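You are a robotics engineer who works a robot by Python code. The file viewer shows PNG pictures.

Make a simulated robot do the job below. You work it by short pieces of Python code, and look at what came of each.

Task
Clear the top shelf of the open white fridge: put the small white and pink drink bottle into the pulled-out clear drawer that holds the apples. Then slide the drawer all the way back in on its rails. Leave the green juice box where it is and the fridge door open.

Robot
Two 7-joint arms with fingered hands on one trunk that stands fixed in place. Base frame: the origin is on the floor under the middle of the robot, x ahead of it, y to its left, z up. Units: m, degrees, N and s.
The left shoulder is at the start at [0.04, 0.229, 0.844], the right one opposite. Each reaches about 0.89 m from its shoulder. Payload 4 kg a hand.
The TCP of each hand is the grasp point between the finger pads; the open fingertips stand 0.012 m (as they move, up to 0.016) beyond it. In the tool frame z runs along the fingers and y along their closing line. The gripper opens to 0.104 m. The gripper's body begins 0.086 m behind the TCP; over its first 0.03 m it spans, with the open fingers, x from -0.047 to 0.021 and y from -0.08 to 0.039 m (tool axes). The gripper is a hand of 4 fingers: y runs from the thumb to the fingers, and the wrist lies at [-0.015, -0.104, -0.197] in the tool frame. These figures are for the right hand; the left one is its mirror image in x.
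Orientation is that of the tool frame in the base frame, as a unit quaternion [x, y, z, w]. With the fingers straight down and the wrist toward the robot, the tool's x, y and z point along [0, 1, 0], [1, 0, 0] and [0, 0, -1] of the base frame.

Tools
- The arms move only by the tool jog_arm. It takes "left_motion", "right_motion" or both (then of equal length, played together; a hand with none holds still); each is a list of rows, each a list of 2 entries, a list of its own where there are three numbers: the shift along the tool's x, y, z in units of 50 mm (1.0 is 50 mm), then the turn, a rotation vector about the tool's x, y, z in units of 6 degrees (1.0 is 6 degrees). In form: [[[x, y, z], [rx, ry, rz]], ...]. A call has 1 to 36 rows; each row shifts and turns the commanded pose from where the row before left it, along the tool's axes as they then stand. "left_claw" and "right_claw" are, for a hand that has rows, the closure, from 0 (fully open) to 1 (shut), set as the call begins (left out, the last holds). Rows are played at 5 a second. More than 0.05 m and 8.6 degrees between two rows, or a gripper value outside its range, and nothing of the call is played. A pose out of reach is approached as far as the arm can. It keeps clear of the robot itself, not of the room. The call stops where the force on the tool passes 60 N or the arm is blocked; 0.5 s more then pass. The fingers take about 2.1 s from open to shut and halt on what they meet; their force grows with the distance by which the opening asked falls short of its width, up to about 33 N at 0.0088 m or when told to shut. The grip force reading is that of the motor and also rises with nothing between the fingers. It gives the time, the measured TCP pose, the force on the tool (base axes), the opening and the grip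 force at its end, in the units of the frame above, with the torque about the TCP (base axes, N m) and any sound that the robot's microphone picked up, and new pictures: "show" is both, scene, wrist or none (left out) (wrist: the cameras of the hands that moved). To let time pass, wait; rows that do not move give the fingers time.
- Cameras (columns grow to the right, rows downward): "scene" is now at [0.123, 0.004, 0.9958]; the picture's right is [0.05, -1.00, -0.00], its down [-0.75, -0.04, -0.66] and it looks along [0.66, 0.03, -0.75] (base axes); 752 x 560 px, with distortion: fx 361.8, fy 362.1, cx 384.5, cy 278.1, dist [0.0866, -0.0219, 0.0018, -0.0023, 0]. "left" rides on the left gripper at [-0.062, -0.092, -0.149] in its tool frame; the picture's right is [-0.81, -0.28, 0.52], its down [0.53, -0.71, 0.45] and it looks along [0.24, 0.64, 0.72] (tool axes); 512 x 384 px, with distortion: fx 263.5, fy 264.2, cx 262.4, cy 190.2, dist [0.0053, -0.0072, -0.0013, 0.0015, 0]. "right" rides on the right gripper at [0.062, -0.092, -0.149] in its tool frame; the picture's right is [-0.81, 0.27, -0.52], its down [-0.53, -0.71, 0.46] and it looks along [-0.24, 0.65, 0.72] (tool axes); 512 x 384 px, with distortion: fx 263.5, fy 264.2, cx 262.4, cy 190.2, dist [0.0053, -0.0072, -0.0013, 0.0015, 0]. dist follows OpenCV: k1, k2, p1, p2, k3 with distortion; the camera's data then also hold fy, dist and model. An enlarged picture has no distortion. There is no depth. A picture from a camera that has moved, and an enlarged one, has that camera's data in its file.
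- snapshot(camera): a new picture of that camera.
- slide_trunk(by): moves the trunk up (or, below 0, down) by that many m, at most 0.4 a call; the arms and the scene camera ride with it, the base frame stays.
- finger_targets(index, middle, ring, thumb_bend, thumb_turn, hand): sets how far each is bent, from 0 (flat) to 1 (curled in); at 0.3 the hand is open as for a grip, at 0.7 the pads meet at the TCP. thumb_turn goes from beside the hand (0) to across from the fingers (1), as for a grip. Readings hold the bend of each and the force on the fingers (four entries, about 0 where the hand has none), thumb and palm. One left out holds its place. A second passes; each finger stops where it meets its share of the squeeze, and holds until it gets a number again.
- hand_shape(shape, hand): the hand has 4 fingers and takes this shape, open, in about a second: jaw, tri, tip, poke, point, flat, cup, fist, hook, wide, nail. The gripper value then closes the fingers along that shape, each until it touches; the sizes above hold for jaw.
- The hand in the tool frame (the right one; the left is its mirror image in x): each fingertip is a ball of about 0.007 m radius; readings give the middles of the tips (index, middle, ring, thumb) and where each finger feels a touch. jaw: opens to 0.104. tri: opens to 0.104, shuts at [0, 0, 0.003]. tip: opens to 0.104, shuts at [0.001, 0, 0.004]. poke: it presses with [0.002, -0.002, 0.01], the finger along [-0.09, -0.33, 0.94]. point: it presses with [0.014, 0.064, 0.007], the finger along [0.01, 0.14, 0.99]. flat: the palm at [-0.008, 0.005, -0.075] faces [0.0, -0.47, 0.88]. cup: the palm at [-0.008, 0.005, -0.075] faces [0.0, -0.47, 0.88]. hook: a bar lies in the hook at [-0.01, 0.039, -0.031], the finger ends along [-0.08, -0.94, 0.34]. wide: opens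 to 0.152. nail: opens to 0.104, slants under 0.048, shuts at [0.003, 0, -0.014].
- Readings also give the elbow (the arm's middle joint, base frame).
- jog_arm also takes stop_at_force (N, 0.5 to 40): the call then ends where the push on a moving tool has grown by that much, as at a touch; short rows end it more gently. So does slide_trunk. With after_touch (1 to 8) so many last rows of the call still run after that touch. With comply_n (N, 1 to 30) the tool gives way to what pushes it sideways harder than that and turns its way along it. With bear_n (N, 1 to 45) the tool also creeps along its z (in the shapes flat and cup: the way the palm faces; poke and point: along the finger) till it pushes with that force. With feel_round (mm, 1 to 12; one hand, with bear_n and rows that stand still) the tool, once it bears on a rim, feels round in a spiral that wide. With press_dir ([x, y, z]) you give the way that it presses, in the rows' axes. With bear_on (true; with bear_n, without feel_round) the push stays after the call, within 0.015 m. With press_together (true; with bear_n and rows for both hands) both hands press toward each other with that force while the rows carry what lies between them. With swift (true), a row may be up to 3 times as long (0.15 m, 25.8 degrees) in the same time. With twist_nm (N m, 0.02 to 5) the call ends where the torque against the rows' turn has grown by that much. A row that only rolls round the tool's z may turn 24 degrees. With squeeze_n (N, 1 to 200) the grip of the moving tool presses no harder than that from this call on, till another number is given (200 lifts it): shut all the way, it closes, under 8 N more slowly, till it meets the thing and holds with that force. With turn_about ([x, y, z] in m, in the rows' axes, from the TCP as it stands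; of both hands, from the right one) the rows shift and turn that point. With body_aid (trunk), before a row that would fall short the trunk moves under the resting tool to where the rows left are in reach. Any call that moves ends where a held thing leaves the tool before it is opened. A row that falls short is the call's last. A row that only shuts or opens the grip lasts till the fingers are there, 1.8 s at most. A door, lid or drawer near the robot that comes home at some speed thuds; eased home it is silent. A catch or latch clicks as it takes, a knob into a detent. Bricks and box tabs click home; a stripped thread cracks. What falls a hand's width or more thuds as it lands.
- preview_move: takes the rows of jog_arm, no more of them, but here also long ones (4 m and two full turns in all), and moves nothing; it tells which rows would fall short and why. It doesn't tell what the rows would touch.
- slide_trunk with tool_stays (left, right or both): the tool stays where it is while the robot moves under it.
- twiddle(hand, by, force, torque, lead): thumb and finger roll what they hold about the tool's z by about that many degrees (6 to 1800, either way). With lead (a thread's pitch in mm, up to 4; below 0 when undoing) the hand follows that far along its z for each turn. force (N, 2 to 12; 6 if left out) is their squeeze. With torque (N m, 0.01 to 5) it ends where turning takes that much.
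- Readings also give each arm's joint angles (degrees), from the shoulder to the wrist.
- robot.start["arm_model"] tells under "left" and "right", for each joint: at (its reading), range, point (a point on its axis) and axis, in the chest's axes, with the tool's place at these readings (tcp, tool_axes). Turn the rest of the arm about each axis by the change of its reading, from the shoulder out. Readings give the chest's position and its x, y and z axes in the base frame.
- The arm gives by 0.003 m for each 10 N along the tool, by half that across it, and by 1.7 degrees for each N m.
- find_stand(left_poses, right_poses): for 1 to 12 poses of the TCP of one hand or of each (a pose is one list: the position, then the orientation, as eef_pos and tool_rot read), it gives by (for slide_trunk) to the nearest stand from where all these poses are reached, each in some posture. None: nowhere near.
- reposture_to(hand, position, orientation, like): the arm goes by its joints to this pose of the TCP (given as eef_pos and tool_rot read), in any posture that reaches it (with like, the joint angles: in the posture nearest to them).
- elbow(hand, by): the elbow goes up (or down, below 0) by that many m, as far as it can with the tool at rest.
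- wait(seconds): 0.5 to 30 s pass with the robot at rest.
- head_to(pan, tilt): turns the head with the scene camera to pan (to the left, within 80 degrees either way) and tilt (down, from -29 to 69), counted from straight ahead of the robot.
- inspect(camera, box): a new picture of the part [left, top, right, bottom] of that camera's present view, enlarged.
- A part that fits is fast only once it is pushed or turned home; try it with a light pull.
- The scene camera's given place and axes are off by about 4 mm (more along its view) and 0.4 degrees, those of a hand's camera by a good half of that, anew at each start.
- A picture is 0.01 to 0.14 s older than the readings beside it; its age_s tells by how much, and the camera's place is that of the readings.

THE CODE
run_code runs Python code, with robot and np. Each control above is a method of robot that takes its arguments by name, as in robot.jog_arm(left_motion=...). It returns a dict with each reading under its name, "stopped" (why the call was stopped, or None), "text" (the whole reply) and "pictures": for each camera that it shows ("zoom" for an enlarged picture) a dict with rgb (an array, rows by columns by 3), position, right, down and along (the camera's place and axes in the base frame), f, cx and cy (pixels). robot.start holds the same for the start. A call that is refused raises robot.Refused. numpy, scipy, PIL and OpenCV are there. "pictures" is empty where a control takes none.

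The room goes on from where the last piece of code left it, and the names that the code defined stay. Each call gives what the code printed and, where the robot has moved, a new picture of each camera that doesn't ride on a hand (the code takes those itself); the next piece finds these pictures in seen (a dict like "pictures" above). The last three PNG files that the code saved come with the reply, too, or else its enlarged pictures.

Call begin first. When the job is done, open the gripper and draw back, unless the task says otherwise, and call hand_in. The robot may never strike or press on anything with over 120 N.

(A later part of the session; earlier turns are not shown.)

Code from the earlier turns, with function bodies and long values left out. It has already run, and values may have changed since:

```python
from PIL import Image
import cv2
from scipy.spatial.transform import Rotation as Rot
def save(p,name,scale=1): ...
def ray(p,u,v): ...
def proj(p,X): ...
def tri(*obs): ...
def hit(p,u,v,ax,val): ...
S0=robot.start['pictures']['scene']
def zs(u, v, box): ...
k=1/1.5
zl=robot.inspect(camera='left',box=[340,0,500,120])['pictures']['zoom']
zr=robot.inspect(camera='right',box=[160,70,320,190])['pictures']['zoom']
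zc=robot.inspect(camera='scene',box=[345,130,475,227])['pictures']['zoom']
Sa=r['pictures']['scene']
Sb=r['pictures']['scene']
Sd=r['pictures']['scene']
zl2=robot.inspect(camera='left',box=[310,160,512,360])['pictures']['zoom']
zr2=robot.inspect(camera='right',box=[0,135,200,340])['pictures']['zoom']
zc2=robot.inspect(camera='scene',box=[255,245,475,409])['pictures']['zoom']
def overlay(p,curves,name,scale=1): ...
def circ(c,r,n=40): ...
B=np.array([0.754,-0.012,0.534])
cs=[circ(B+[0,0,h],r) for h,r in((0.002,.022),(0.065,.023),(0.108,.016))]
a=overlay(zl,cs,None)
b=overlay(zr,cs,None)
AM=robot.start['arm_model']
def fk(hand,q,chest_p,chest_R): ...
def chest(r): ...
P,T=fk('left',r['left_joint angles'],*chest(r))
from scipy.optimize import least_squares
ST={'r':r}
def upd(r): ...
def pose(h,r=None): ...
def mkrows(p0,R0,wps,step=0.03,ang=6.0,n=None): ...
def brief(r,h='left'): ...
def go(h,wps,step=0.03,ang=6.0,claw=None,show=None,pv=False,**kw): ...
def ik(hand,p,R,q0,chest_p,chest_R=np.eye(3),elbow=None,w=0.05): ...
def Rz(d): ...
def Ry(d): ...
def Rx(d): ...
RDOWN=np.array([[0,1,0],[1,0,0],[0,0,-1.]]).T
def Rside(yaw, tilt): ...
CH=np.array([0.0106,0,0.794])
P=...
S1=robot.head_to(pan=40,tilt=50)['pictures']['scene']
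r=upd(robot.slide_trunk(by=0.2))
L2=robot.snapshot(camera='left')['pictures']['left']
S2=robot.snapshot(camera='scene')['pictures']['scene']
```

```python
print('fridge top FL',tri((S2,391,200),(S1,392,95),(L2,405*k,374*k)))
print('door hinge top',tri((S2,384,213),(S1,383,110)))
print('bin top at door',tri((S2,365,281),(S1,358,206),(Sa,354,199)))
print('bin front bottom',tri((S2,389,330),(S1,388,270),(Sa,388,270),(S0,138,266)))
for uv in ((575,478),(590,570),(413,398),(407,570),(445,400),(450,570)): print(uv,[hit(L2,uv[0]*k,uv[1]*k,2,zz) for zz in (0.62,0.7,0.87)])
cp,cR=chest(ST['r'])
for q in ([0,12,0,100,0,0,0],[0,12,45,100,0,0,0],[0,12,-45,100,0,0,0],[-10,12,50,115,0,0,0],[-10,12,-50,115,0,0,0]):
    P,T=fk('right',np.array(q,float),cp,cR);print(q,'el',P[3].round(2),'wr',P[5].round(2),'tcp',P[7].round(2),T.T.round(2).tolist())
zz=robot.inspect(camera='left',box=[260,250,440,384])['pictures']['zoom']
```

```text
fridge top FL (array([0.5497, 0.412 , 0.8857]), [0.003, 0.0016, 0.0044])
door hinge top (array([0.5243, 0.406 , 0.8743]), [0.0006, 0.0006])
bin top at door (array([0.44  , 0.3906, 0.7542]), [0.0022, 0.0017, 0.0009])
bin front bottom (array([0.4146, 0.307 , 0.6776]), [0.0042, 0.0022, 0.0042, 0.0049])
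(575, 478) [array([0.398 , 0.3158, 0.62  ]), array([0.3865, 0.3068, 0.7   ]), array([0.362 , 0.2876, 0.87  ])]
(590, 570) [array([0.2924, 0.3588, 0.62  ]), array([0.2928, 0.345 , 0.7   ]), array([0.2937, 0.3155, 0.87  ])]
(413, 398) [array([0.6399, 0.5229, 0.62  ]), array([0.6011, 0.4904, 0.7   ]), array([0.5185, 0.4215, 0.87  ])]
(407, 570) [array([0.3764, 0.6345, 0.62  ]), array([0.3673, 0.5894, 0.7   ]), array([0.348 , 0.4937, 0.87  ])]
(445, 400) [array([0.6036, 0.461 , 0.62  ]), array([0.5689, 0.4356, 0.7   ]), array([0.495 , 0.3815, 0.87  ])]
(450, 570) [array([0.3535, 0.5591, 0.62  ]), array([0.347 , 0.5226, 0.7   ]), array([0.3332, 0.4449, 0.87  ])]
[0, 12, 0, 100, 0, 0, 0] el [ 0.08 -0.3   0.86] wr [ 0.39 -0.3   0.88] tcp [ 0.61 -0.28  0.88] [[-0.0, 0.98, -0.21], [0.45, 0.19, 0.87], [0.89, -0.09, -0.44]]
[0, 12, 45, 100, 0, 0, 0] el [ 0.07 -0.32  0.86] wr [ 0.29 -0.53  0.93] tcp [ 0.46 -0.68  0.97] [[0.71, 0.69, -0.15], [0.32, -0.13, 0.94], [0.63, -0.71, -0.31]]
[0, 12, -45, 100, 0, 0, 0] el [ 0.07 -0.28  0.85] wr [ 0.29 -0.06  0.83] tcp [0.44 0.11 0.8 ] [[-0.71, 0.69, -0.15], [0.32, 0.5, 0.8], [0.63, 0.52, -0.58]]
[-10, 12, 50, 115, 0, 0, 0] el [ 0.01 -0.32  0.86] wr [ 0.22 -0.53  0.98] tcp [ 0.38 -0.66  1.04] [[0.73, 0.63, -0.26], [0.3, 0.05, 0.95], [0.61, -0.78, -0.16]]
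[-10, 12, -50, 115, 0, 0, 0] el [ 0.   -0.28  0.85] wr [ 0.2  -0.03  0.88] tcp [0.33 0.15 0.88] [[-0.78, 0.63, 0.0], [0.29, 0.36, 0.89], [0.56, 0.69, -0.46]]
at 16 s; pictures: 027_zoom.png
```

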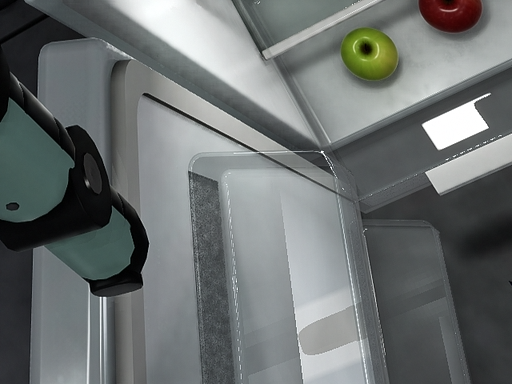

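```python
S3=robot.head_to(pan=-60,tilt=45)['pictures']['scene'];save(S3,'a.png')
R2=robot.snapshot(camera='right')['pictures']['right'];save(R2,'b.png',1.5)
r=upd(robot.head_to(pan=-20,tilt=45))
qpark=np.array([-5,12,60,112,0,0,0.])
P,T=fk('right',qpark,cp,cR);print(P.round(2))
q0=np.array(r['right_joint angles'])
for s in np.linspace(0,1,9):
    P_,T_=fk('right',q0+(qpark-q0)*s,cp,cR);print(round(s,2),P_[3].round(2),P_[5].round(2),P_[7].round(2))
```

```text
[[ 0.04 -0.16  1.19]
 [ 0.04 -0.23  1.19]
 [ 0.04 -0.25  1.09]
 [ 0.03 -0.33  0.86]
 [ 0.09 -0.41  0.89]
 [ 0.19 -0.56  0.99]
 [ 0.22 -0.6   1.02]
 [ 0.32 -0.73  1.07]]
0.0 [ 0.36 -0.35  1.25] [ 0.29 -0.06  1.36] [ 0.4  -0.05  1.16]
0.12 [ 0.37 -0.35  1.18] [ 0.32 -0.1   1.37] [0.42 0.01 1.21]
0.25 [ 0.36 -0.34  1.12] [ 0.35 -0.15  1.37] [0.47 0.02 1.27]
0.38 [ 0.34 -0.34  1.05] [ 0.39 -0.21  1.34] [ 0.53 -0.04  1.32]
0.5 [ 0.3  -0.34  0.99] [ 0.41 -0.29  1.28] [ 0.59 -0.16  1.32]
0.62 [ 0.25 -0.34  0.94] [ 0.41 -0.37  1.21] [ 0.62 -0.32  1.27]
0.75 [ 0.18 -0.33  0.9 ] [ 0.38 -0.44  1.12] [ 0.58 -0.49  1.19]
0.88 [ 0.11 -0.33  0.87] [ 0.3  -0.51  1.05] [ 0.48 -0.64  1.11]
1.0 [ 0.03 -0.33  0.86] [ 0.19 -0.56  0.99] [ 0.32 -0.73  1.07]
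at 20 s; pictures: scene, a.png, b.png
```

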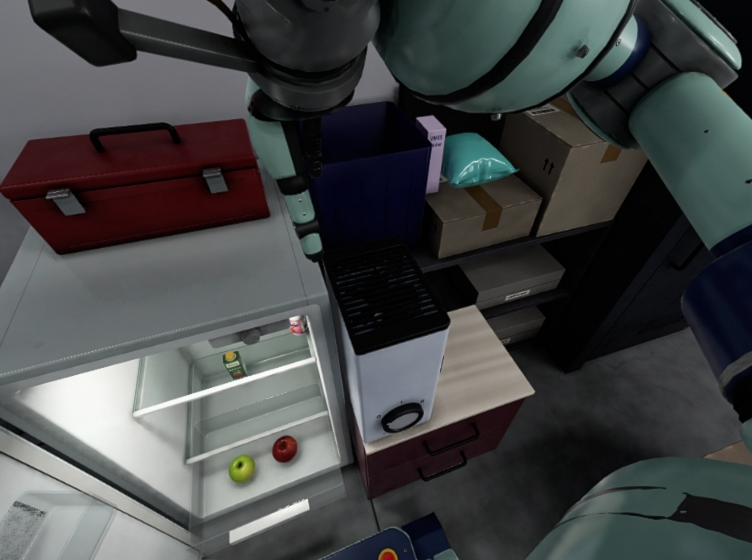

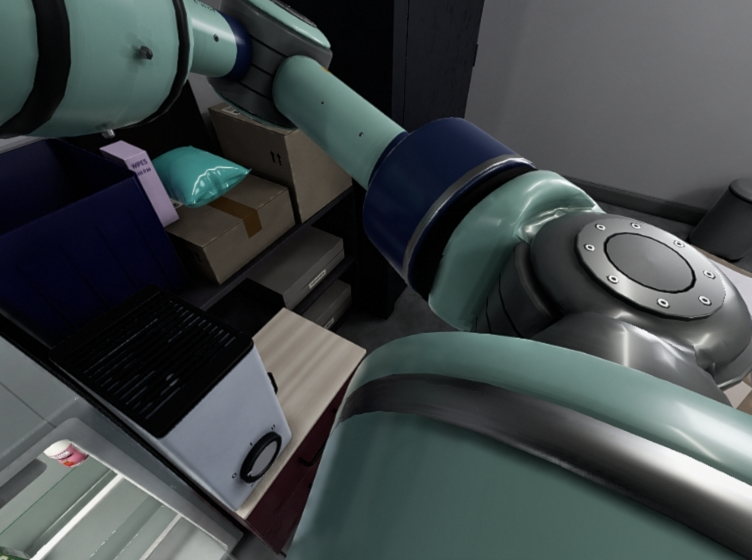

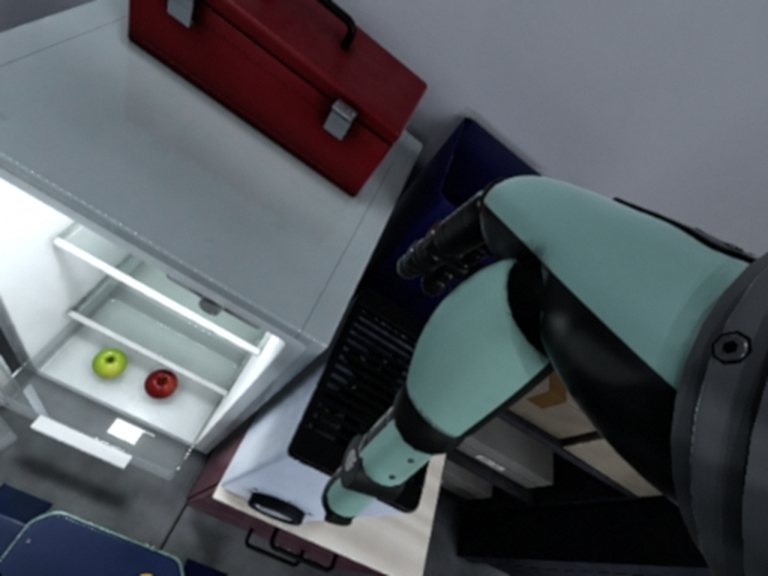

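```python
S4=seen['scene']
for z_ in (0.1,0.3,0.5,0.7): print(z_,hit(S4,705,457,2,z_),hit(Sb,612,428,2,z_),hit(S3,740,270,2,z_),hit(S3,745,390,2,z_))
print('cab FR',tri((S4,534,392),(Sb,496,307),(S3,366,351)))
print('cleaner top',tri((S4,358,351),(S3,158,438),(R2,289*k,452*k)),tri((S4,449,322),(S3,253,342)))
print('black cab',tri((S4,567,371),(Sb,518,318),(S3,393,315)))
r=upd(robot.head_to(pan=-75,tilt=62))
```

```text
0.1 [ 0.1917 -1.1328  0.1   ] [ 0.1673 -0.8047  0.1   ] [-0.739  -2.0645  0.1   ] [-0.7054 -1.3229  0.1   ]
0.3 [ 0.1811 -0.9559  0.3   ] [ 0.1555 -0.6382  0.3   ] [-0.6064 -1.7454  0.3   ] [-0.5782 -1.1226  0.3   ]
0.5 [ 0.1704 -0.779   0.5   ] [ 0.1437 -0.4717  0.5   ] [-0.4738 -1.4264  0.5   ] [-0.451  -0.9222  0.5   ]
0.7 [ 0.1598 -0.6021  0.7   ] [ 0.1319 -0.3051  0.7   ] [-0.3413 -1.1073  0.7   ] [-0.3238 -0.7218  0.7   ]
cab FR (array([ 0.4141, -0.5448,  0.4754]), [0.0021, 0.0008, 0.0013])
cleaner top (array([ 0.4333, -0.0966,  0.8597]), [0.0035, 0.0017, 0.0025]) (array([ 0.4598, -0.2753,  0.8258]), [0.001, 0.001])
black cab (array([ 0.6138, -1.0544, -0.0446]), [0.0169, 0.003, 0.0189])
at 21 s; pictures: scene
```

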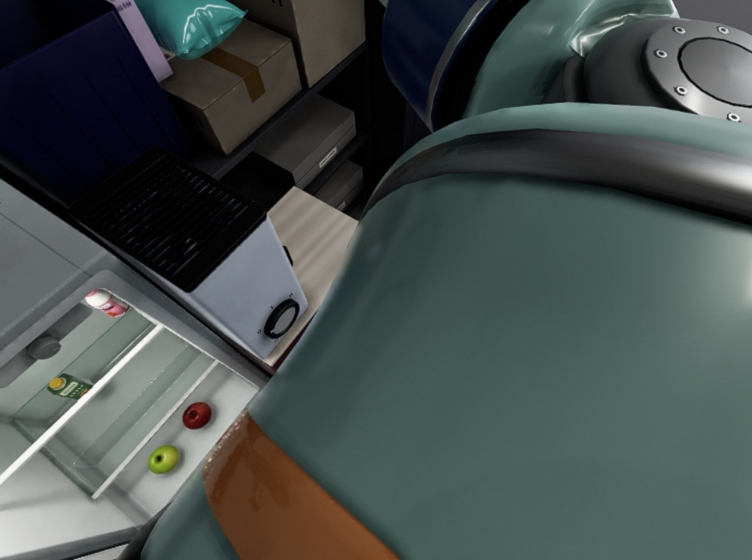

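```python
r=upd(robot.head_to(pan=-35,tilt=35))
qpark=np.array([0,14,48,128,0,0,0.])
P,T=fk('right',qpark,cp,cR);print(P.round(2))
try:
    r=upd(robot.reposture_to(hand='right',position=P[7].tolist(),orientation=Rot.from_matrix(T).as_quat().tolist(),like=qpark.tolist()));brief(r,'right')
except robot.Refused as e: print('refused',e)
save(robot.snapshot(camera='right')['pictures']['right'],'b.png')
```

```text
[[ 0.04 -0.16  1.19]
 [ 0.04 -0.23  1.19]
 [ 0.04 -0.25  1.09]
 [ 0.07 -0.33  0.86]
 [ 0.13 -0.4   0.92]
 [ 0.24 -0.49  1.08]
 [ 0.27 -0.51  1.12]
 [ 0.39 -0.59  1.22]]
refused it found no way there; nothing moved
at 22 s; pictures: scene, b.png
```

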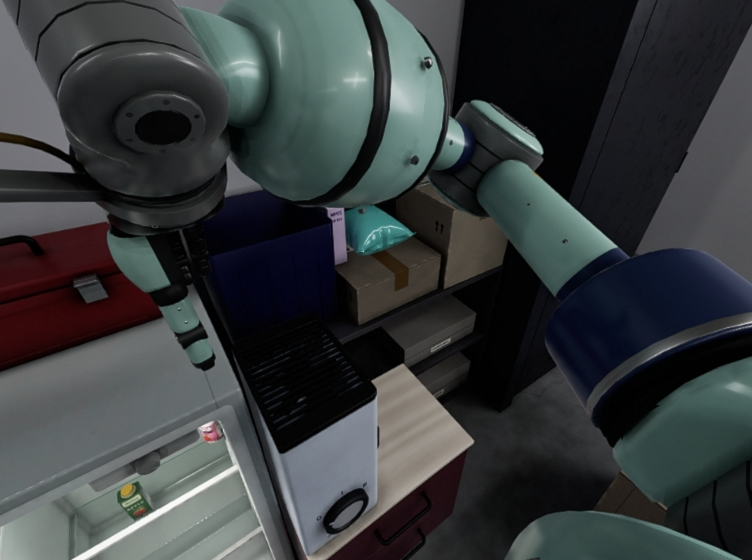

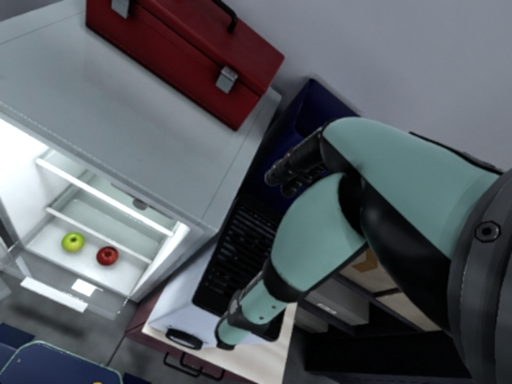

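```python
def rep(hand,q):
    cp,cR=chest(ST['r']);P,T=fk(hand,np.array(q,float),cp,cR)
    r=upd(robot.reposture_to(hand=hand,position=P[7].tolist(),orientation=Rot.from_matrix(T).as_quat().tolist(),like=[float(x) for x in q]))
    print(r['t'],r['stopped'],r[hand+'_eef_pos'],r[hand+'_joint angles'],r[hand+'_elbow'],r[hand+'_force']);return r
q0=np.array(ST['r']['right_joint angles'])
for s in (0.25,0.5,0.75,1.0):
    q=q0+(qpark-q0)*s
    print(fk('right',q,cp,cR)[0][7].round(2))
    try: r=rep('right',q)
    except robot.Refused as e: print('refused',s,e);break
    if r['stopped']: break
save(robot.snapshot(camera='right')['pictures']['right'],'b.png')
```

```text
[0.44 0.03 1.26]
24.7 None [0.4418, 0.0298, 1.2582] [109.7, 43.3, -76.6, 130.5, 64.1, -54.4, 92.0] [0.2916, -0.445, 1.2915] [-0.4, 0.8, 0.8]
[ 0.53 -0.11  1.35]
31.6 None [0.5351, -0.106, 1.3478] [-20.0, 134.7, 27.4, 130.3, 147.4, 47.2, 10.3] [0.1554, -0.4652, 1.4228] [-0.2, 0.0, -0.2]
[ 0.55 -0.38  1.3 ]
refused 0.75 it found no way there; nothing moved
at 32 s; pictures: scene, b.png
```

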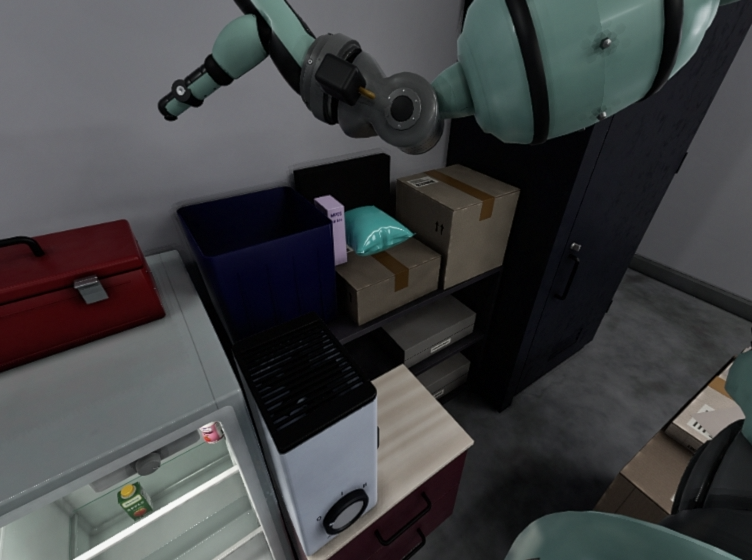

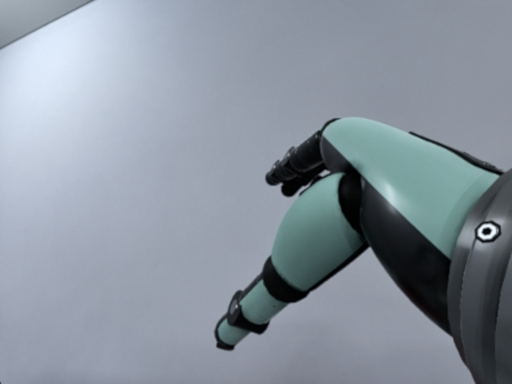

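```python
p,R=pose('right')
x=go('right',[([0.52,-0.40,1.42],Rz(-30)@R)],pv=True)
r=go('right',[([0.52,-0.40,1.42],Rz(-30)@R)])
r=upd(robot.head_to(pan=15,tilt=35))
x=go('left',[([0.47,0.10,1.15],Rside(20,15))],pv=True)
print({k:v for k,v in x.items() if k!='text'})
```

```text
every row is in reach
right fingertips at the last pose, as now bent (base frame): [[0.543, -0.418, 1.47], [0.548, -0.432, 1.462], [0.548, -0.448, 1.454], [0.498, -0.375, 1.371]]
t 34.4 stopped: None
  right eef_pos [0.5212, -0.4005, 1.4199]
  right tool_rot [0.6, 0.508, 0.589, 0.188]
  right force [0.0, 0.0, 0.1]
  right gripper_width 0.1034
  right grip_force 0.0
  right finger forces [0.1, 0.1, 0.0, 0.0, 0.0, 0.0]
  right joint angles [24.7, 130.1, -16.7, 121.7, 150.2, 28.8, 9.0]
  right elbow [-0.0213, -0.4996, 1.4011]
  trunk [-0.4, 0.107] chest [0.016, -0.0005, 1.1937]
  | right joints allow a turn about the tool's z of: [20.0, -20.0]
every row is in reach
left fingertips at the last pose, as now bent (base frame): [[0.527, 0.116, 1.155], [0.527, 0.12, 1.139], [0.525, 0.128, 1.123], [0.416, 0.078, 1.15]]
{'stopped': None, 'every row is in reach': '', 'left fingertips at the last pose, as now bent (base frame)': [[0.527, 0.116, 1.155], [0.527, 0.12, 1.139], [0.525, 0.128, 1.123], [0.416, 0.078, 1.15]], 'pictures': {}}
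at 36 s; pictures: scene
```

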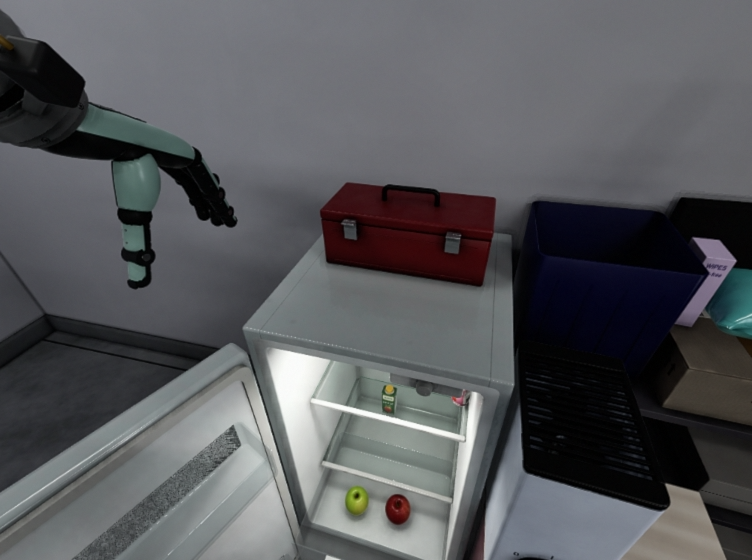

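```python
r=go('left',[([0.55,0.04,1.05],Rside(20,20))],step=0.02,ang=4)
r=upd(robot.elbow(hand='left',by=-0.3));brief(r)
```

```text
t 39.8 stopped: None
  left eef_pos [0.5304, 0.0699, 1.0653]
  left tool_rot [0.511, 0.69, -0.295, 0.42]
  left force [0.3, -0.1, -0.1]
  left gripper_width 0.1036
  left grip_force 0.1
  left finger forces [0.1, 0.0, 0.0, 0.1, 0.1, 0.0]
  left joint angles [-66.8, 127.9, 53.3, 132.3, 4.9, -41.6, 171.6]
  left elbow [0.2616, 0.4886, 1.2725]
  trunk [-0.4, 0.107] chest [0.0146, -0.0001, 1.1967]
  | left hand out of reach, approached as far as the arm can: row 17 (row 17: joint 1, 7 at its end (1 is at the shoulder); short by 0.005 m and 1.0 degrees)
  | left joints allow a turn about the tool's z of: [0.0, -150.0]
t 40.2 stopped: None
  left eef_pos [0.5305, 0.0701, 1.0655]
  left tool_rot [0.511, 0.69, -0.294, 0.42]
  left force [-0.3, 0.2, 0.2]
  left gripper_width 0.1036
  left grip_force 0.1
  left finger forces [0.1, 0.1, 0.1, 0.0, 0.0, 0.0]
  left joint angles [-66.7, 127.8, 53.4, 132.3, 4.9, -41.6, 171.5]
  left elbow [0.2616, 0.4886, 1.2725]
  trunk [-0.4, 0.107] chest [0.0147, -0.0001, 1.1967]
  | left hand out of reach, approached as far as the arm can: row 1
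at 40 s; pictures: scene
```

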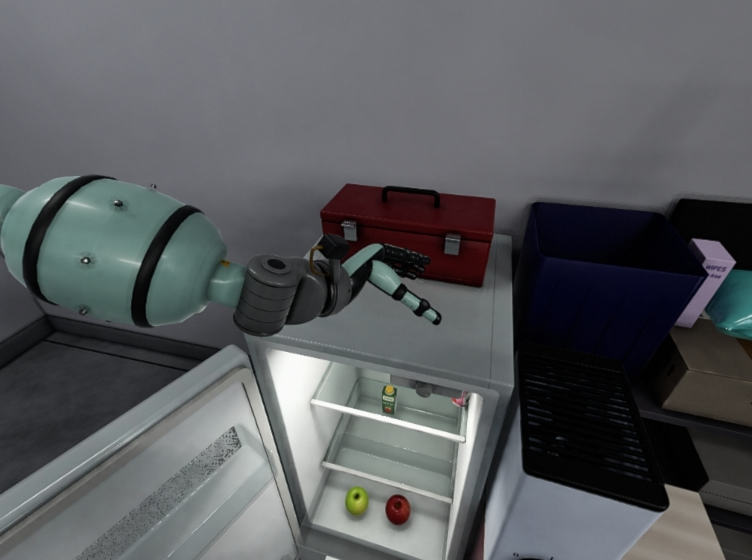

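```python
cp,cR=chest(ST['r']);q0=np.array(ST['r']['left_joint angles'])
def pathinfo(hand,qa,qb,n=11):
    cp,cR=chest(ST['r'])
    for s in np.linspace(0,1,n):
        P_,T_=fk(hand,qa+(qb-qa)*s,cp,cR);print('   ',round(s,2),'el',P_[3].round(2),'wr',P_[5].round(2),'tcp',P_[7].round(2))
for el in ([0.15,0.25,0.85],[0.15,0.4,0.9],[0.15,0.5,1.0]):
    q,P,e=ik('left',np.array([0.53,0.05,1.08]),Rside(20,20),np.array([20,10,0,110,40,-50,50.]),cp,cR,elbow=np.array(el),w=0.01);print(q,P[3],P[5],e)
    pathinfo('left',q0,q,6)
```

```text
[ 18.7   3.   -8.7 130.7  25.4 -75.2  69.7] [0.182 0.242 0.88 ] [0.367 0.193 1.133] 0.0
    0.0 el [0.26 0.49 1.27] wr [0.36 0.21 1.15] tcp [0.52 0.07 1.07]
    0.2 el [0.13 0.56 1.24] wr [0.35 0.34 1.17] tcp [0.56 0.3  1.11]
    0.4 el [0.03 0.57 1.13] wr [0.31 0.41 1.15] tcp [0.52 0.43 1.08]
    0.6 el [0.02 0.51 1.  ] wr [0.3  0.4  1.09] tcp [0.5  0.42 1.  ]
    0.8 el [0.08 0.39 0.89] wr [0.33 0.32 1.07] tcp [0.53 0.27 0.97]
    1.0 el [0.18 0.24 0.88] wr [0.37 0.19 1.13] tcp [0.53 0.05 1.08]
[ 24.9  24.4 -22.9 130.7  26.2 -64.6  92.7] [0.203 0.361 0.92 ] [0.367 0.193 1.133] 0.0
    0.0 el [0.26 0.49 1.27] wr [0.36 0.21 1.15] tcp [0.52 0.07 1.07]
    0.2 el [0.15 0.55 1.26] wr [0.35 0.33 1.17] tcp [0.56 0.27 1.1 ]
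    0.4 el [0.06 0.57 1.17] wr [0.32 0.39 1.15] tcp [0.53 0.39 1.08]
    0.6 el [0.04 0.54 1.06] wr [0.32 0.39 1.11] tcp [0.52 0.38 1.02]
    0.8 el [0.1  0.47 0.96] wr [0.34 0.32 1.09] tcp [0.54 0.25 1.01]
    1.0 el [0.2  0.36 0.92] wr [0.37 0.19 1.13] tcp [0.53 0.05 1.08]
[ 36.4  40.5 -39.7 130.7  23.1 -56.1 113.8] [0.225 0.438 0.99 ] [0.367 0.193 1.133] 0.0
    0.0 el [0.26 0.49 1.27] wr [0.36 0.21 1.15] tcp [0.52 0.07 1.07]
    0.2 el [0.16 0.55 1.27] wr [0.35 0.32 1.17] tcp [0.56 0.25 1.1 ]
    0.4 el [0.08 0.57 1.21] wr [0.33 0.38 1.16] tcp [0.54 0.36 1.09]
    0.6 el [0.07 0.56 1.11] wr [0.33 0.38 1.12] tcp [0.53 0.36 1.05]
    0.8 el [0.12 0.52 1.02] wr [0.35 0.31 1.1 ] tcp [0.55 0.24 1.03]
    1.0 el [0.23 0.44 0.99] wr [0.37 0.19 1.13] tcp [0.53 0.05 1.08]
at 40 s; pictures: none, as the robot has not moved
```

```python
qf=np.array([24.9,24.4,-22.9,130.7,26.2,-64.6,92.7])
qm=np.array([-15,72,15,131,18,-52,125.])
pathinfo('left',q0,qm,5);pathinfo('left',qm,qf,5)
try:
    r=rep('left',qm)
except robot.Refused as e: print('refused',e)
```

```text
0.0 el [0.26 0.49 1.27] wr [0.36 0.21 1.15] tcp [0.52 0.07 1.07]
    0.25 el [0.18 0.54 1.27] wr [0.36 0.29 1.17] tcp [0.56 0.21 1.11]
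    0.5 el [0.11 0.57 1.24] wr [0.34 0.36 1.18] tcp [0.56 0.32 1.12]
    0.75 el [0.06 0.57 1.17] wr [0.32 0.4  1.17] tcp [0.54 0.39 1.11]
    1.0 el [0.05 0.56 1.09] wr [0.32 0.4  1.15] tcp [0.53 0.4  1.08]
    0.0 el [0.05 0.56 1.09] wr [0.32 0.4  1.15] tcp [0.53 0.4  1.08]
    0.25 el [0.06 0.53 1.03] wr [0.32 0.38 1.12] tcp [0.53 0.36 1.04]
    0.5 el [0.09 0.48 0.97] wr [0.34 0.34 1.1 ] tcp [0.54 0.28 1.02]
    0.75 el [0.14 0.43 0.93] wr [0.36 0.27 1.11] tcp [0.55 0.17 1.04]
    1.0 el [0.2  0.36 0.92] wr [0.37 0.19 1.13] tcp [0.53 0.05 1.08]
43.3 None [0.5316, 0.4023, 1.0792] [-15.6, 67.3, 19.7, 133.2, 20.9, -54.4, 118.5] [0.0342, 0.5507, 1.0671] [0.4, 0.2, -0.3]
at 43 s; pictures: scene
```

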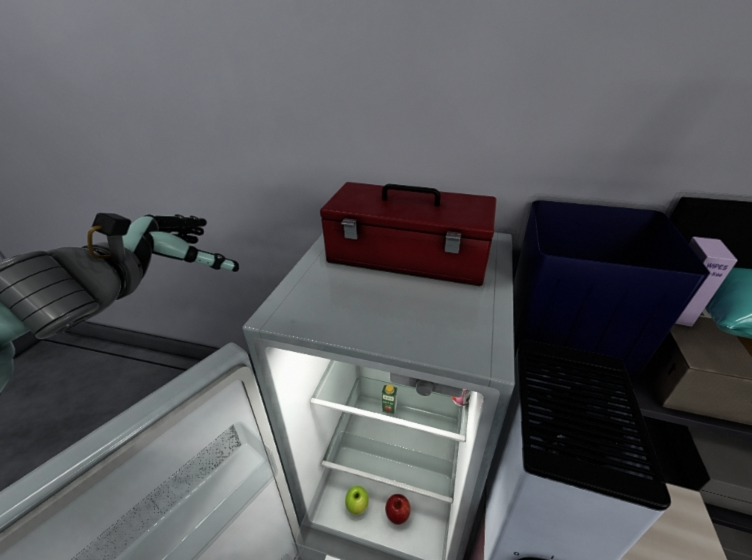

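```python
r=upd(robot.elbow(hand='left',by=-0.17));brief(r)
r=go('left',[([0.53,0.05,1.05],Rside(20,20))],step=0.02,ang=4)
```

```text
t 45.0 stopped: None
  left eef_pos [0.5328, 0.4008, 1.0799]
  left tool_rot [0.288, 0.813, -0.081, 0.499]
  left force [-1.0, 0.0, -0.6]
  left gripper_width 0.1036
  left grip_force 0.0
  left finger forces [0.0, 0.1, 0.1, 0.0, 0.0, 0.0]
  left joint angles [6.2, 30.3, 24.1, 133.1, 26.4, -72.0, 75.1]
  left elbow [0.0983, 0.4102, 0.9113]
  trunk [-0.4, 0.107] chest [0.0161, -0.0012, 1.1945]
t 49.1 stopped: None
  left eef_pos [0.5269, 0.0508, 1.0491]
  left tool_rot [0.47, 0.671, -0.328, 0.471]
  left force [0.1, -0.7, 0.1]
  left gripper_width 0.1036
  left grip_force 0.1
  left finger forces [0.1, 0.1, 0.0, 0.0, 0.1, 0.0]
  left joint angles [15.7, 13.9, -15.0, 132.3, 25.2, -66.1, 78.8]
  left elbow [0.1575, 0.3043, 0.8795]
  trunk [-0.4, 0.107] chest [0.0158, -0.0009, 1.1943]
  | left joints allow a turn about the tool's z of: [340.0, -100.0]
at 49 s; pictures: scene
```

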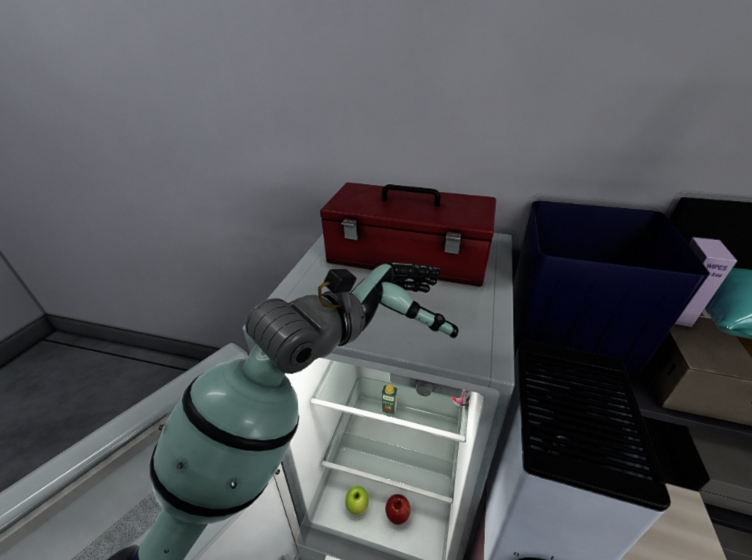

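```python
r=go('left',[([0.44,0.03,1.02],Rside(20,20))],step=0.02,ang=4)
r=upd(robot.head_to(pan=15,tilt=50))
if r['left_elbow'][1]<0.32 and not r['stopped']:
    r=upd(robot.slide_trunk(by=-0.1));brief(r)
```

```text
t 50.6 stopped: None
  left eef_pos [0.4418, 0.0294, 1.0219]
  left tool_rot [0.47, 0.671, -0.328, 0.471]
  left force [0.1, -0.2, 0.2]
  left gripper_width 0.1036
  left grip_force 0.2
  left finger forces [0.0, 0.1, 0.0, 0.0, 0.0, 0.0]
  left joint angles [0.5, 12.2, -19.6, 144.9, 15.1, -64.9, 79.1]
  left elbow [0.0706, 0.2922, 0.8563]
  trunk [-0.4, 0.107] chest [0.0162, -0.0009, 1.1943]
  | left joints allow a turn about the tool's z of: [330.0, -40.0]
t 53.5 stopped: None
  left eef_pos [0.4405, 0.0303, 0.9227]
  left tool_rot [0.47, 0.67, -0.328, 0.472]
  left force [0.0, -1.3, -0.4]
  left gripper_width 0.1036
  left grip_force 0.0
  left finger forces [0.0, 0.0, 0.0, 0.0, 0.1, 0.1]
  left joint angles [1.1, 13.1, -20.0, 145.0, 15.0, -64.9, 80.3]
  left elbow [0.0743, 0.2955, 0.7584]
  trunk [-0.3, 0.207] chest [0.0145, -0.001, 1.0925]
at 54 s; pictures: scene
```

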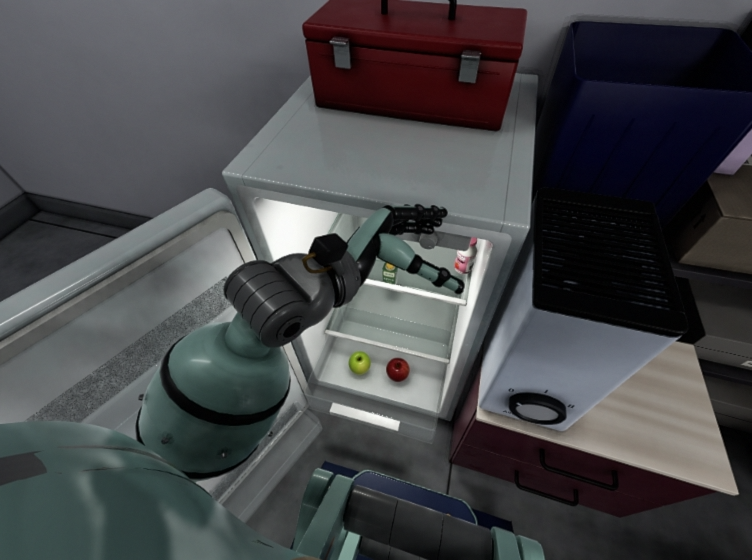

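```python
r=upd(robot.slide_trunk(by=-0.15,stop_at_force=8));brief(r)
save(robot.snapshot(camera='scene')['pictures']['scene'],'a.png')
if not r['stopped']:
    r=upd(robot.slide_trunk(by=-0.135,stop_at_force=8));brief(r);brief(r,'right')
L3=robot.snapshot(camera='left')['pictures']['left'];save(L3,'b.png',1.5)
```

```text
t 63.4 stopped: None
  left eef_pos [0.4401, 0.0289, 0.7718]
  left tool_rot [0.47, 0.671, -0.328, 0.471]
  left force [1.0, 0.1, 0.2]
  left gripper_width 0.1036
  left grip_force 0.1
  left finger forces [0.0, 0.0, 0.0, 0.0, 0.0, 0.1]
  left joint angles [1.0, 13.1, -20.0, 144.5, 15.0, -64.4, 80.2]
  left elbow [0.0766, 0.298, 0.6114]
  trunk [-0.15, 0.357] chest [0.0116, -0.0007, 0.9473]
t 68.3 stopped: None
  left eef_pos [0.4409, 0.0298, 0.7001]
  left tool_rot [0.47, 0.671, -0.327, 0.471]
  left force [-0.4, -0.3, 0.3]
  left gripper_width 0.1036
  left grip_force 0.0
  left finger forces [0.1, 0.0, 0.1, 0.0, 0.0, 0.1]
  left joint angles [0.8, 13.1, -19.9, 144.1, 15.2, -63.9, 79.9]
  left elbow [0.0757, 0.2995, 0.5386]
  trunk [-0.08, 0.427] chest [0.0111, 0.0017, 0.8757]
  | left hand out of reach, approached as far as the arm can: row 1 (row 1: the arm would meet the robot's body; short by 0.065 m and 0.0 degrees)
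t 68.3 stopped: None
  right eef_pos [0.5204, -0.4006, 1.1003]
  right tool_rot [0.599, 0.508, 0.59, 0.188]
  right force [0.8, 0.2, 0.2]
  right gripper_width 0.1034
  right grip_force 0.0
  right finger forces [0.0, 0.0, 0.0, 0.0, 0.0, 0.0]
  right joint angles [23.7, 129.7, -16.1, 121.3, 150.2, 29.1, 8.7]
  right elbow [-0.0205, -0.498, 1.0814]
  trunk [-0.08, 0.427] chest [0.0111, 0.0017, 0.8757]
  | left hand out of reach, approached as far as the arm can: row 1 (row 1: the arm would meet the robot's body; short by 0.065 m and 0.0 degrees)
at 68 s; pictures: scene, a.png, b.png
```

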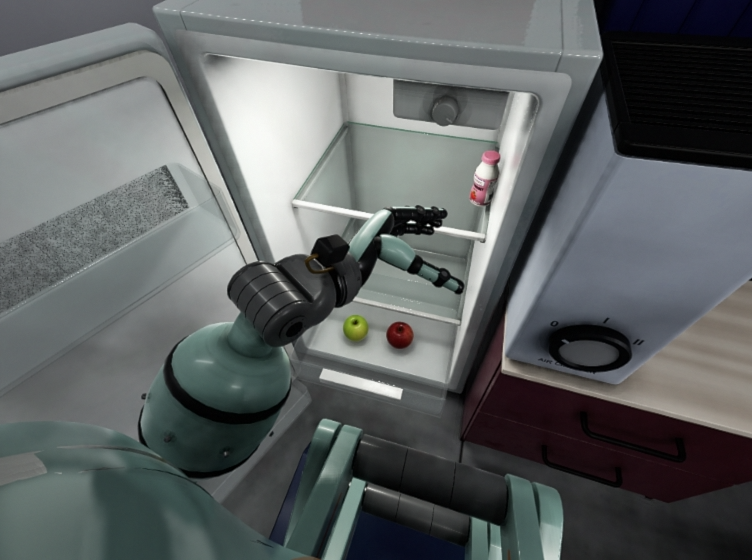

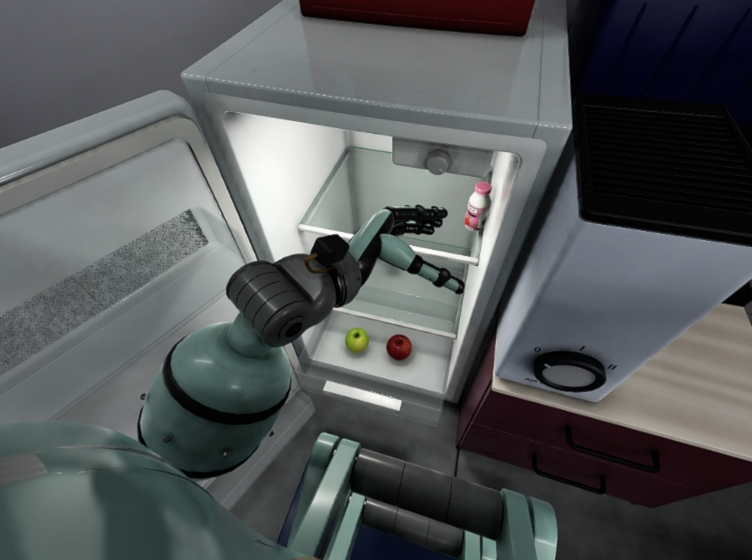

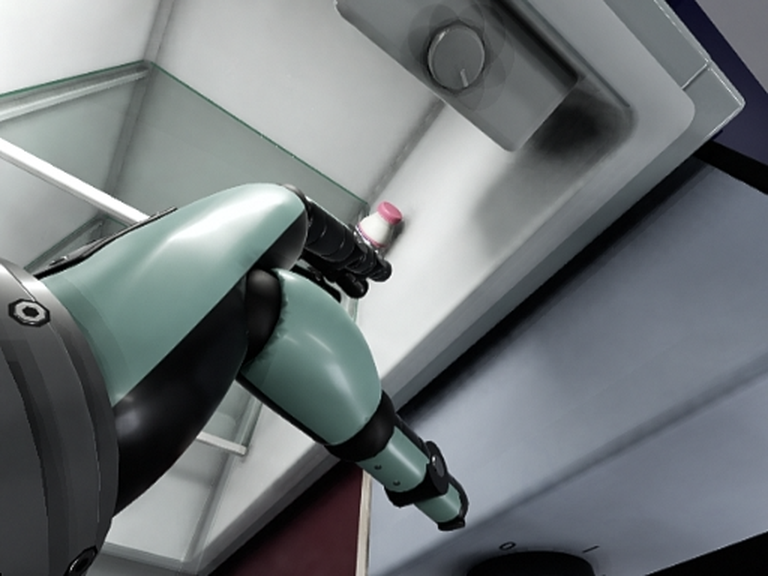

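```python
x=go('left',[([0.52,0.035,0.66],Rside(20,20)),([0.60,0.045,0.635],Rside(20,20))],pv=True)
r=go('left',[([0.52,0.035,0.66],Rside(20,20))],step=0.015,ang=4)
if r['left_elbow'][1]<0.33 and not r['stopped']:
    r=go('left',[([0.60,0.045,0.635],Rside(20,20))],step=0.015,ang=4)
L4=robot.snapshot(camera='left')['pictures']['left'];save(L4,'b.png',1.5)
```

```text
every row is in reach
left fingertips at the last pose, as now bent (base frame): [[0.657, 0.059, 0.639], [0.656, 0.063, 0.623], [0.654, 0.073, 0.608], [0.545, 0.022, 0.634]]
t 70.6 stopped: None
  left eef_pos [0.5207, 0.0342, 0.6607]
  left tool_rot [0.469, 0.671, -0.332, 0.468]
  left force [-0.2, -0.5, -0.4]
  left gripper_width 0.1036
  left grip_force 0.1
  left finger forces [0.0, 0.1, 0.0, 0.0, 0.1, 0.0]
  left joint angles [7.6, 13.5, -18.6, 127.0, 21.5, -53.9, 75.8]
  left elbow [0.1123, 0.3021, 0.5454]
  trunk [-0.08, 0.427] chest [0.0112, 0.0016, 0.8757]
  | left joints allow a turn about the tool's z of: [330.0, -40.0]
t 72.3 stopped: None
  left eef_pos [0.6008, 0.0442, 0.6349]
  left tool_rot [0.471, 0.67, -0.33, 0.47]
  left force [-0.1, -0.4, -0.1]
  left gripper_width 0.1036
  left grip_force 0.0
  left finger forces [0.1, 0.1, 0.0, 0.0, 0.0, 0.1]
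  left joint angles [16.7, 14.3, -18.9, 109.5, 28.9, -45.1, 70.3]
  left elbow [0.1626, 0.3069, 0.5611]
  trunk [-0.08, 0.427] chest [0.0112, 0.0016, 0.8757]
  | left joints allow a turn about the tool's z of: [330.0, -140.0]
at 72 s; pictures: scene, b.png
```

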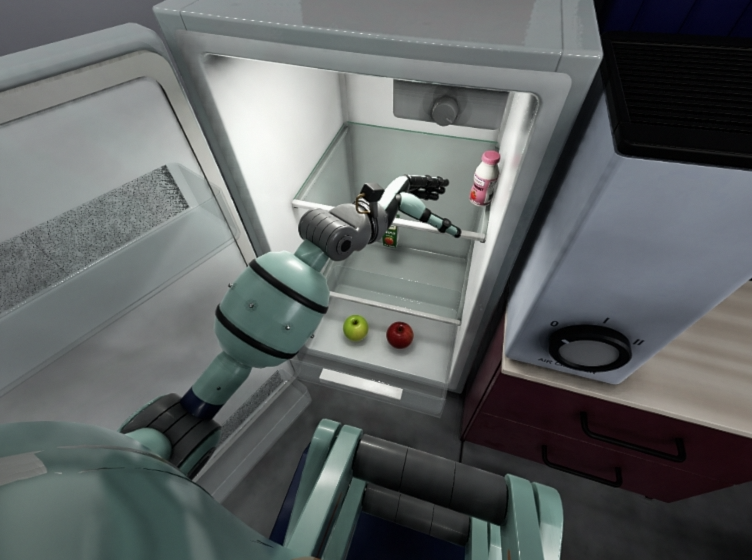

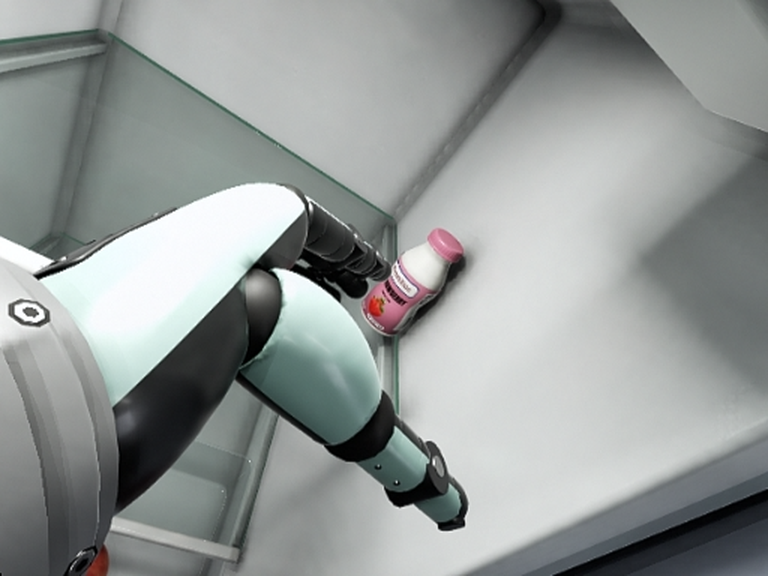

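```python
Z4=robot.inspect(camera='left',box=[215,135,335,235])['pictures']['zoom']
r=upd(robot.slide_trunk(by=-0.06,tool_stays='left'));brief(r)
if r['left_elbow'][1]<0.33 and not r['stopped']:
    r=go('left',[([0.70,0.065,0.625],Rside(15,20))],step=0.015,ang=4)
    Z5=robot.inspect(camera='left',box=[215,130,375,270])['pictures']['zoom']
```

```text
t 73.9 stopped: None
  left eef_pos [0.5994, 0.0451, 0.6361]
  left tool_rot [0.471, 0.67, -0.33, 0.47]
  left force [-0.9, -0.4, 0.0]
  left gripper_width 0.1036
  left grip_force 0.0
  left finger forces [0.0, 0.1, 0.0, 0.0, 0.0, 0.0]
  left joint angles [22.1, 14.0, -18.0, 114.6, 28.1, -54.7, 75.0]
  left elbow [0.1952, 0.3045, 0.5149]
  trunk [-0.02, 0.487] chest [0.01, 0.0002, 0.8151]
t 75.7 stopped: None
  left eef_pos [0.7014, 0.0651, 0.6231]
  left tool_rot [0.499, 0.65, -0.349, 0.454]
  left force [0.2, 0.3, -0.5]
  left gripper_width 0.1036
  left grip_force 0.1
  left finger forces [0.0, 0.1, 0.0, 0.0, 0.0, 0.0]
  left joint angles [37.1, 16.3, -20.6, 87.4, 48.8, -44.5, 58.1]
  left elbow [0.2618, 0.3146, 0.5689]
  trunk [-0.02, 0.487] chest [0.0103, 0.0002, 0.8151]
  | left joints allow a turn about the tool's z of: [20.0, -120.0]
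at 76 s; pictures: scene, 070_zoom.png, 073_zoom.png
```

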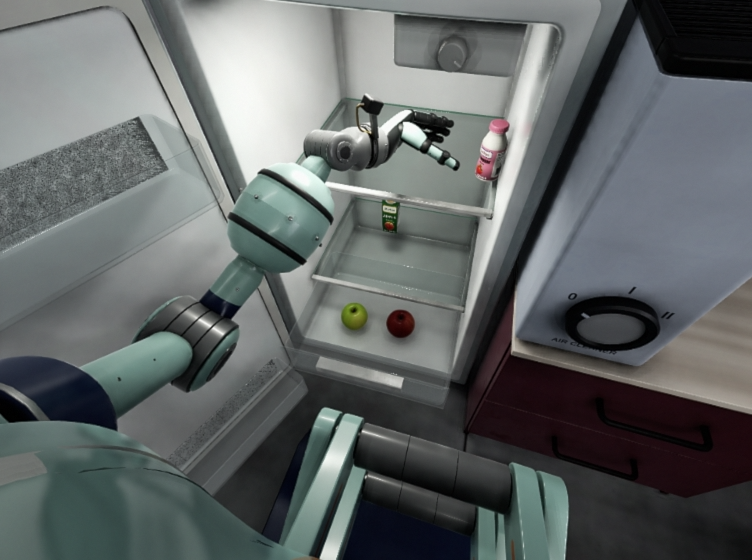

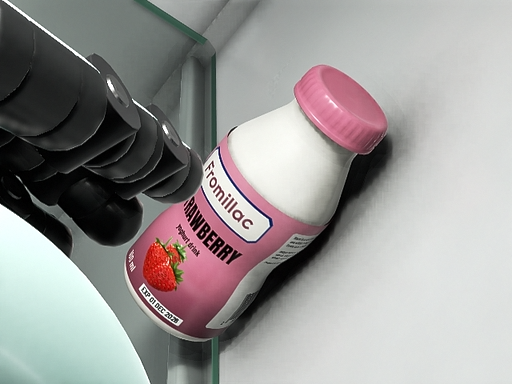

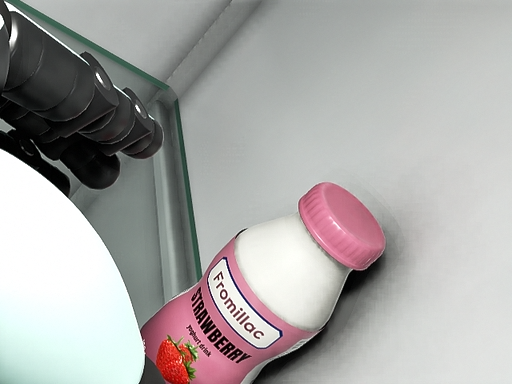

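```python
S5=seen['scene']
r=upd(robot.elbow(hand='left',by=-0.04));brief(r)
zz=robot.inspect(camera='scene',box=[110,90,370,285])['pictures']['zoom']
print('door pts predicted',proj(S5,[[0.4439,0.3956,0.6853],[0.4146,0.307,0.6776]]))
print('cap top',tri((Z4,345,100),(Z5,348,218),(zc,378,113),(zr,268,160)))
print('cap top',tri((Z4,345,100),(Z5,348,218),(zl,228,92)))
print('straw',tri((Z4,159,272),(Z5,173,363),(zl,231,242)))
print('F',tri((Z4,213,165),(Z5,221,272),(zl,200,189)))
print('shelf back corner',tri((Z4,210,42),(Z5,170,90)),tri((L4,395*k,220*k),(Z5,170,90)))
```

```text
t 76.8 stopped: None
  left eef_pos [0.7012, 0.0648, 0.623]
  left tool_rot [0.499, 0.65, -0.348, 0.455]
  left force [0.6, 0.3, 0.0]
  left gripper_width 0.1036
  left grip_force 0.0
  left finger forces [0.1, 0.1, 0.0, 0.0, 0.0, 0.0]
  left joint angles [34.6, 6.7, -8.9, 87.6, 44.6, -52.5, 48.7]
  left elbow [0.2593, 0.2669, 0.5507]
  trunk [-0.02, 0.487] chest [0.0109, 0.0003, 0.813]
  | left hand out of reach, approached as far as the arm can: row 1
door pts predicted [[167.20866604 167.29140215]
 [221.37376236 198.53897148]]
cap top (array([ 0.7703, -0.0118,  0.6327]), [0.0012, 0.0006, 0.0025, 0.002])
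cap top (array([ 0.7693, -0.0123,  0.6328]), [0.002, 0.0009, 0.0027])
straw (array([0.7583, 0.002 , 0.5429]), [0.0014, 0.0004, 0.0015])
F (array([0.7685, 0.01  , 0.5863]), [0.0007, 0.0011, 0.0016])
shelf back corner (array([ 1.0115, -0.0321,  0.5258]), [0.0009, 0.0009]) (array([ 1.0232, -0.0373,  0.5201]), [0.0009, 0.0009])
at 77 s; pictures: scene, 076_zoom.png
```

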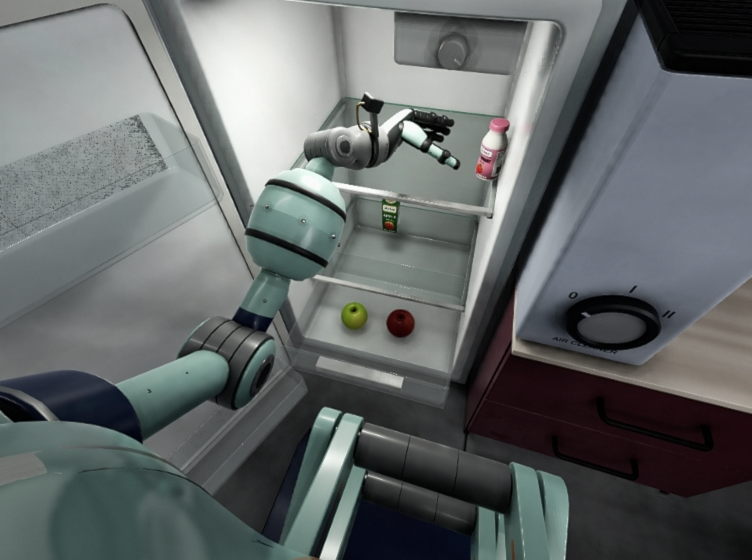

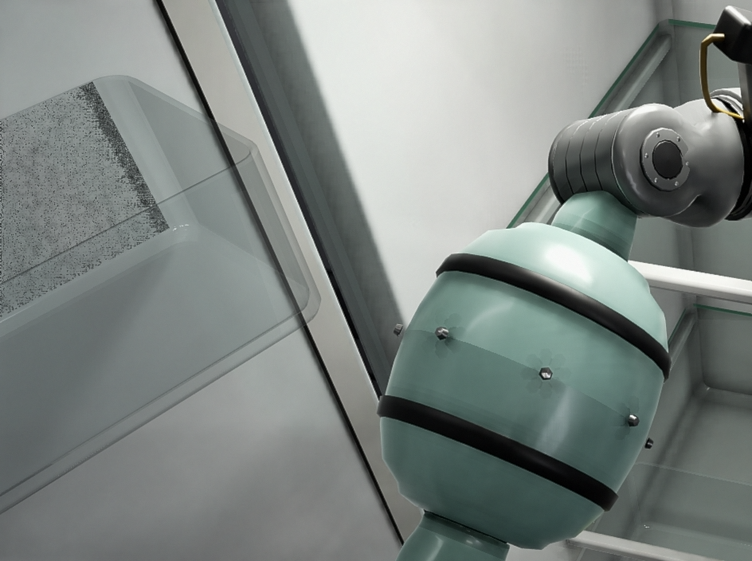

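```python
RG=Rside(5,15);G=np.array([0.770,-0.012,0.580])
pre=G-0.065*RG[:,2]
x=go('left',[(pre,RG),(G,RG)],pv=True)
r=go('left',[(pre,RG)],step=0.012,ang=3,claw=0.22)
print(r['left_fingertips'])
L6=robot.snapshot(camera='left')['pictures']['left']
Z6=robot.inspect(camera='left',box=[215,150,415,330])['pictures']['zoom']
Z6s=robot.inspect(camera='scene',box=[380,80,540,200])['pictures']['zoom']
B=np.array([0.770,-0.012,0.525])
def bcs(B): return [circ(B+[0,0,h],r_) for h,r_ in((0.003,.0215),(0.066,.023),(0.107,.016))]
Image.fromarray(np.hstack([overlay(z_,bcs(B),None) for z_ in (Z4,Z5,Z6)])).save('a.png');overlay(Z6s,bcs(B),'b.png')
```

```text
every row is in reach
left fingertips at the last pose, as now bent (base frame): [[0.828, -0.012, 0.586], [0.829, -0.008, 0.57], [0.829, 0.0, 0.554], [0.711, -0.019, 0.581]]
t 78.4 stopped: None
  left eef_pos [0.7639, 0.0499, 0.5972]
  left tool_rot [0.538, 0.583, -0.412, 0.448]
  left force [0.2, -0.2, 1.1]
  left gripper_width 0.0795
  left grip_force 0.0
  left finger forces [0.1, 0.0, 0.0, 0.1, 0.0, 0.0]
  left joint angles [49.6, 6.7, -13.1, 52.3, 77.7, -46.2, 16.7]
  left elbow [0.3183, 0.2611, 0.6137]
  trunk [-0.02, 0.487] chest [0.0108, 0.0003, 0.8135]
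  | left joints allow a turn about the tool's z of: [20.0, -60.0]
[[-0.0055, 0.0478, 0.0034], [0.0112, 0.0463, 0.0037], [0.0265, 0.0479, -0.0002], [0.0003, -0.0479, 0.0029]]
at 78 s; pictures: scene, a.png, b.png
```

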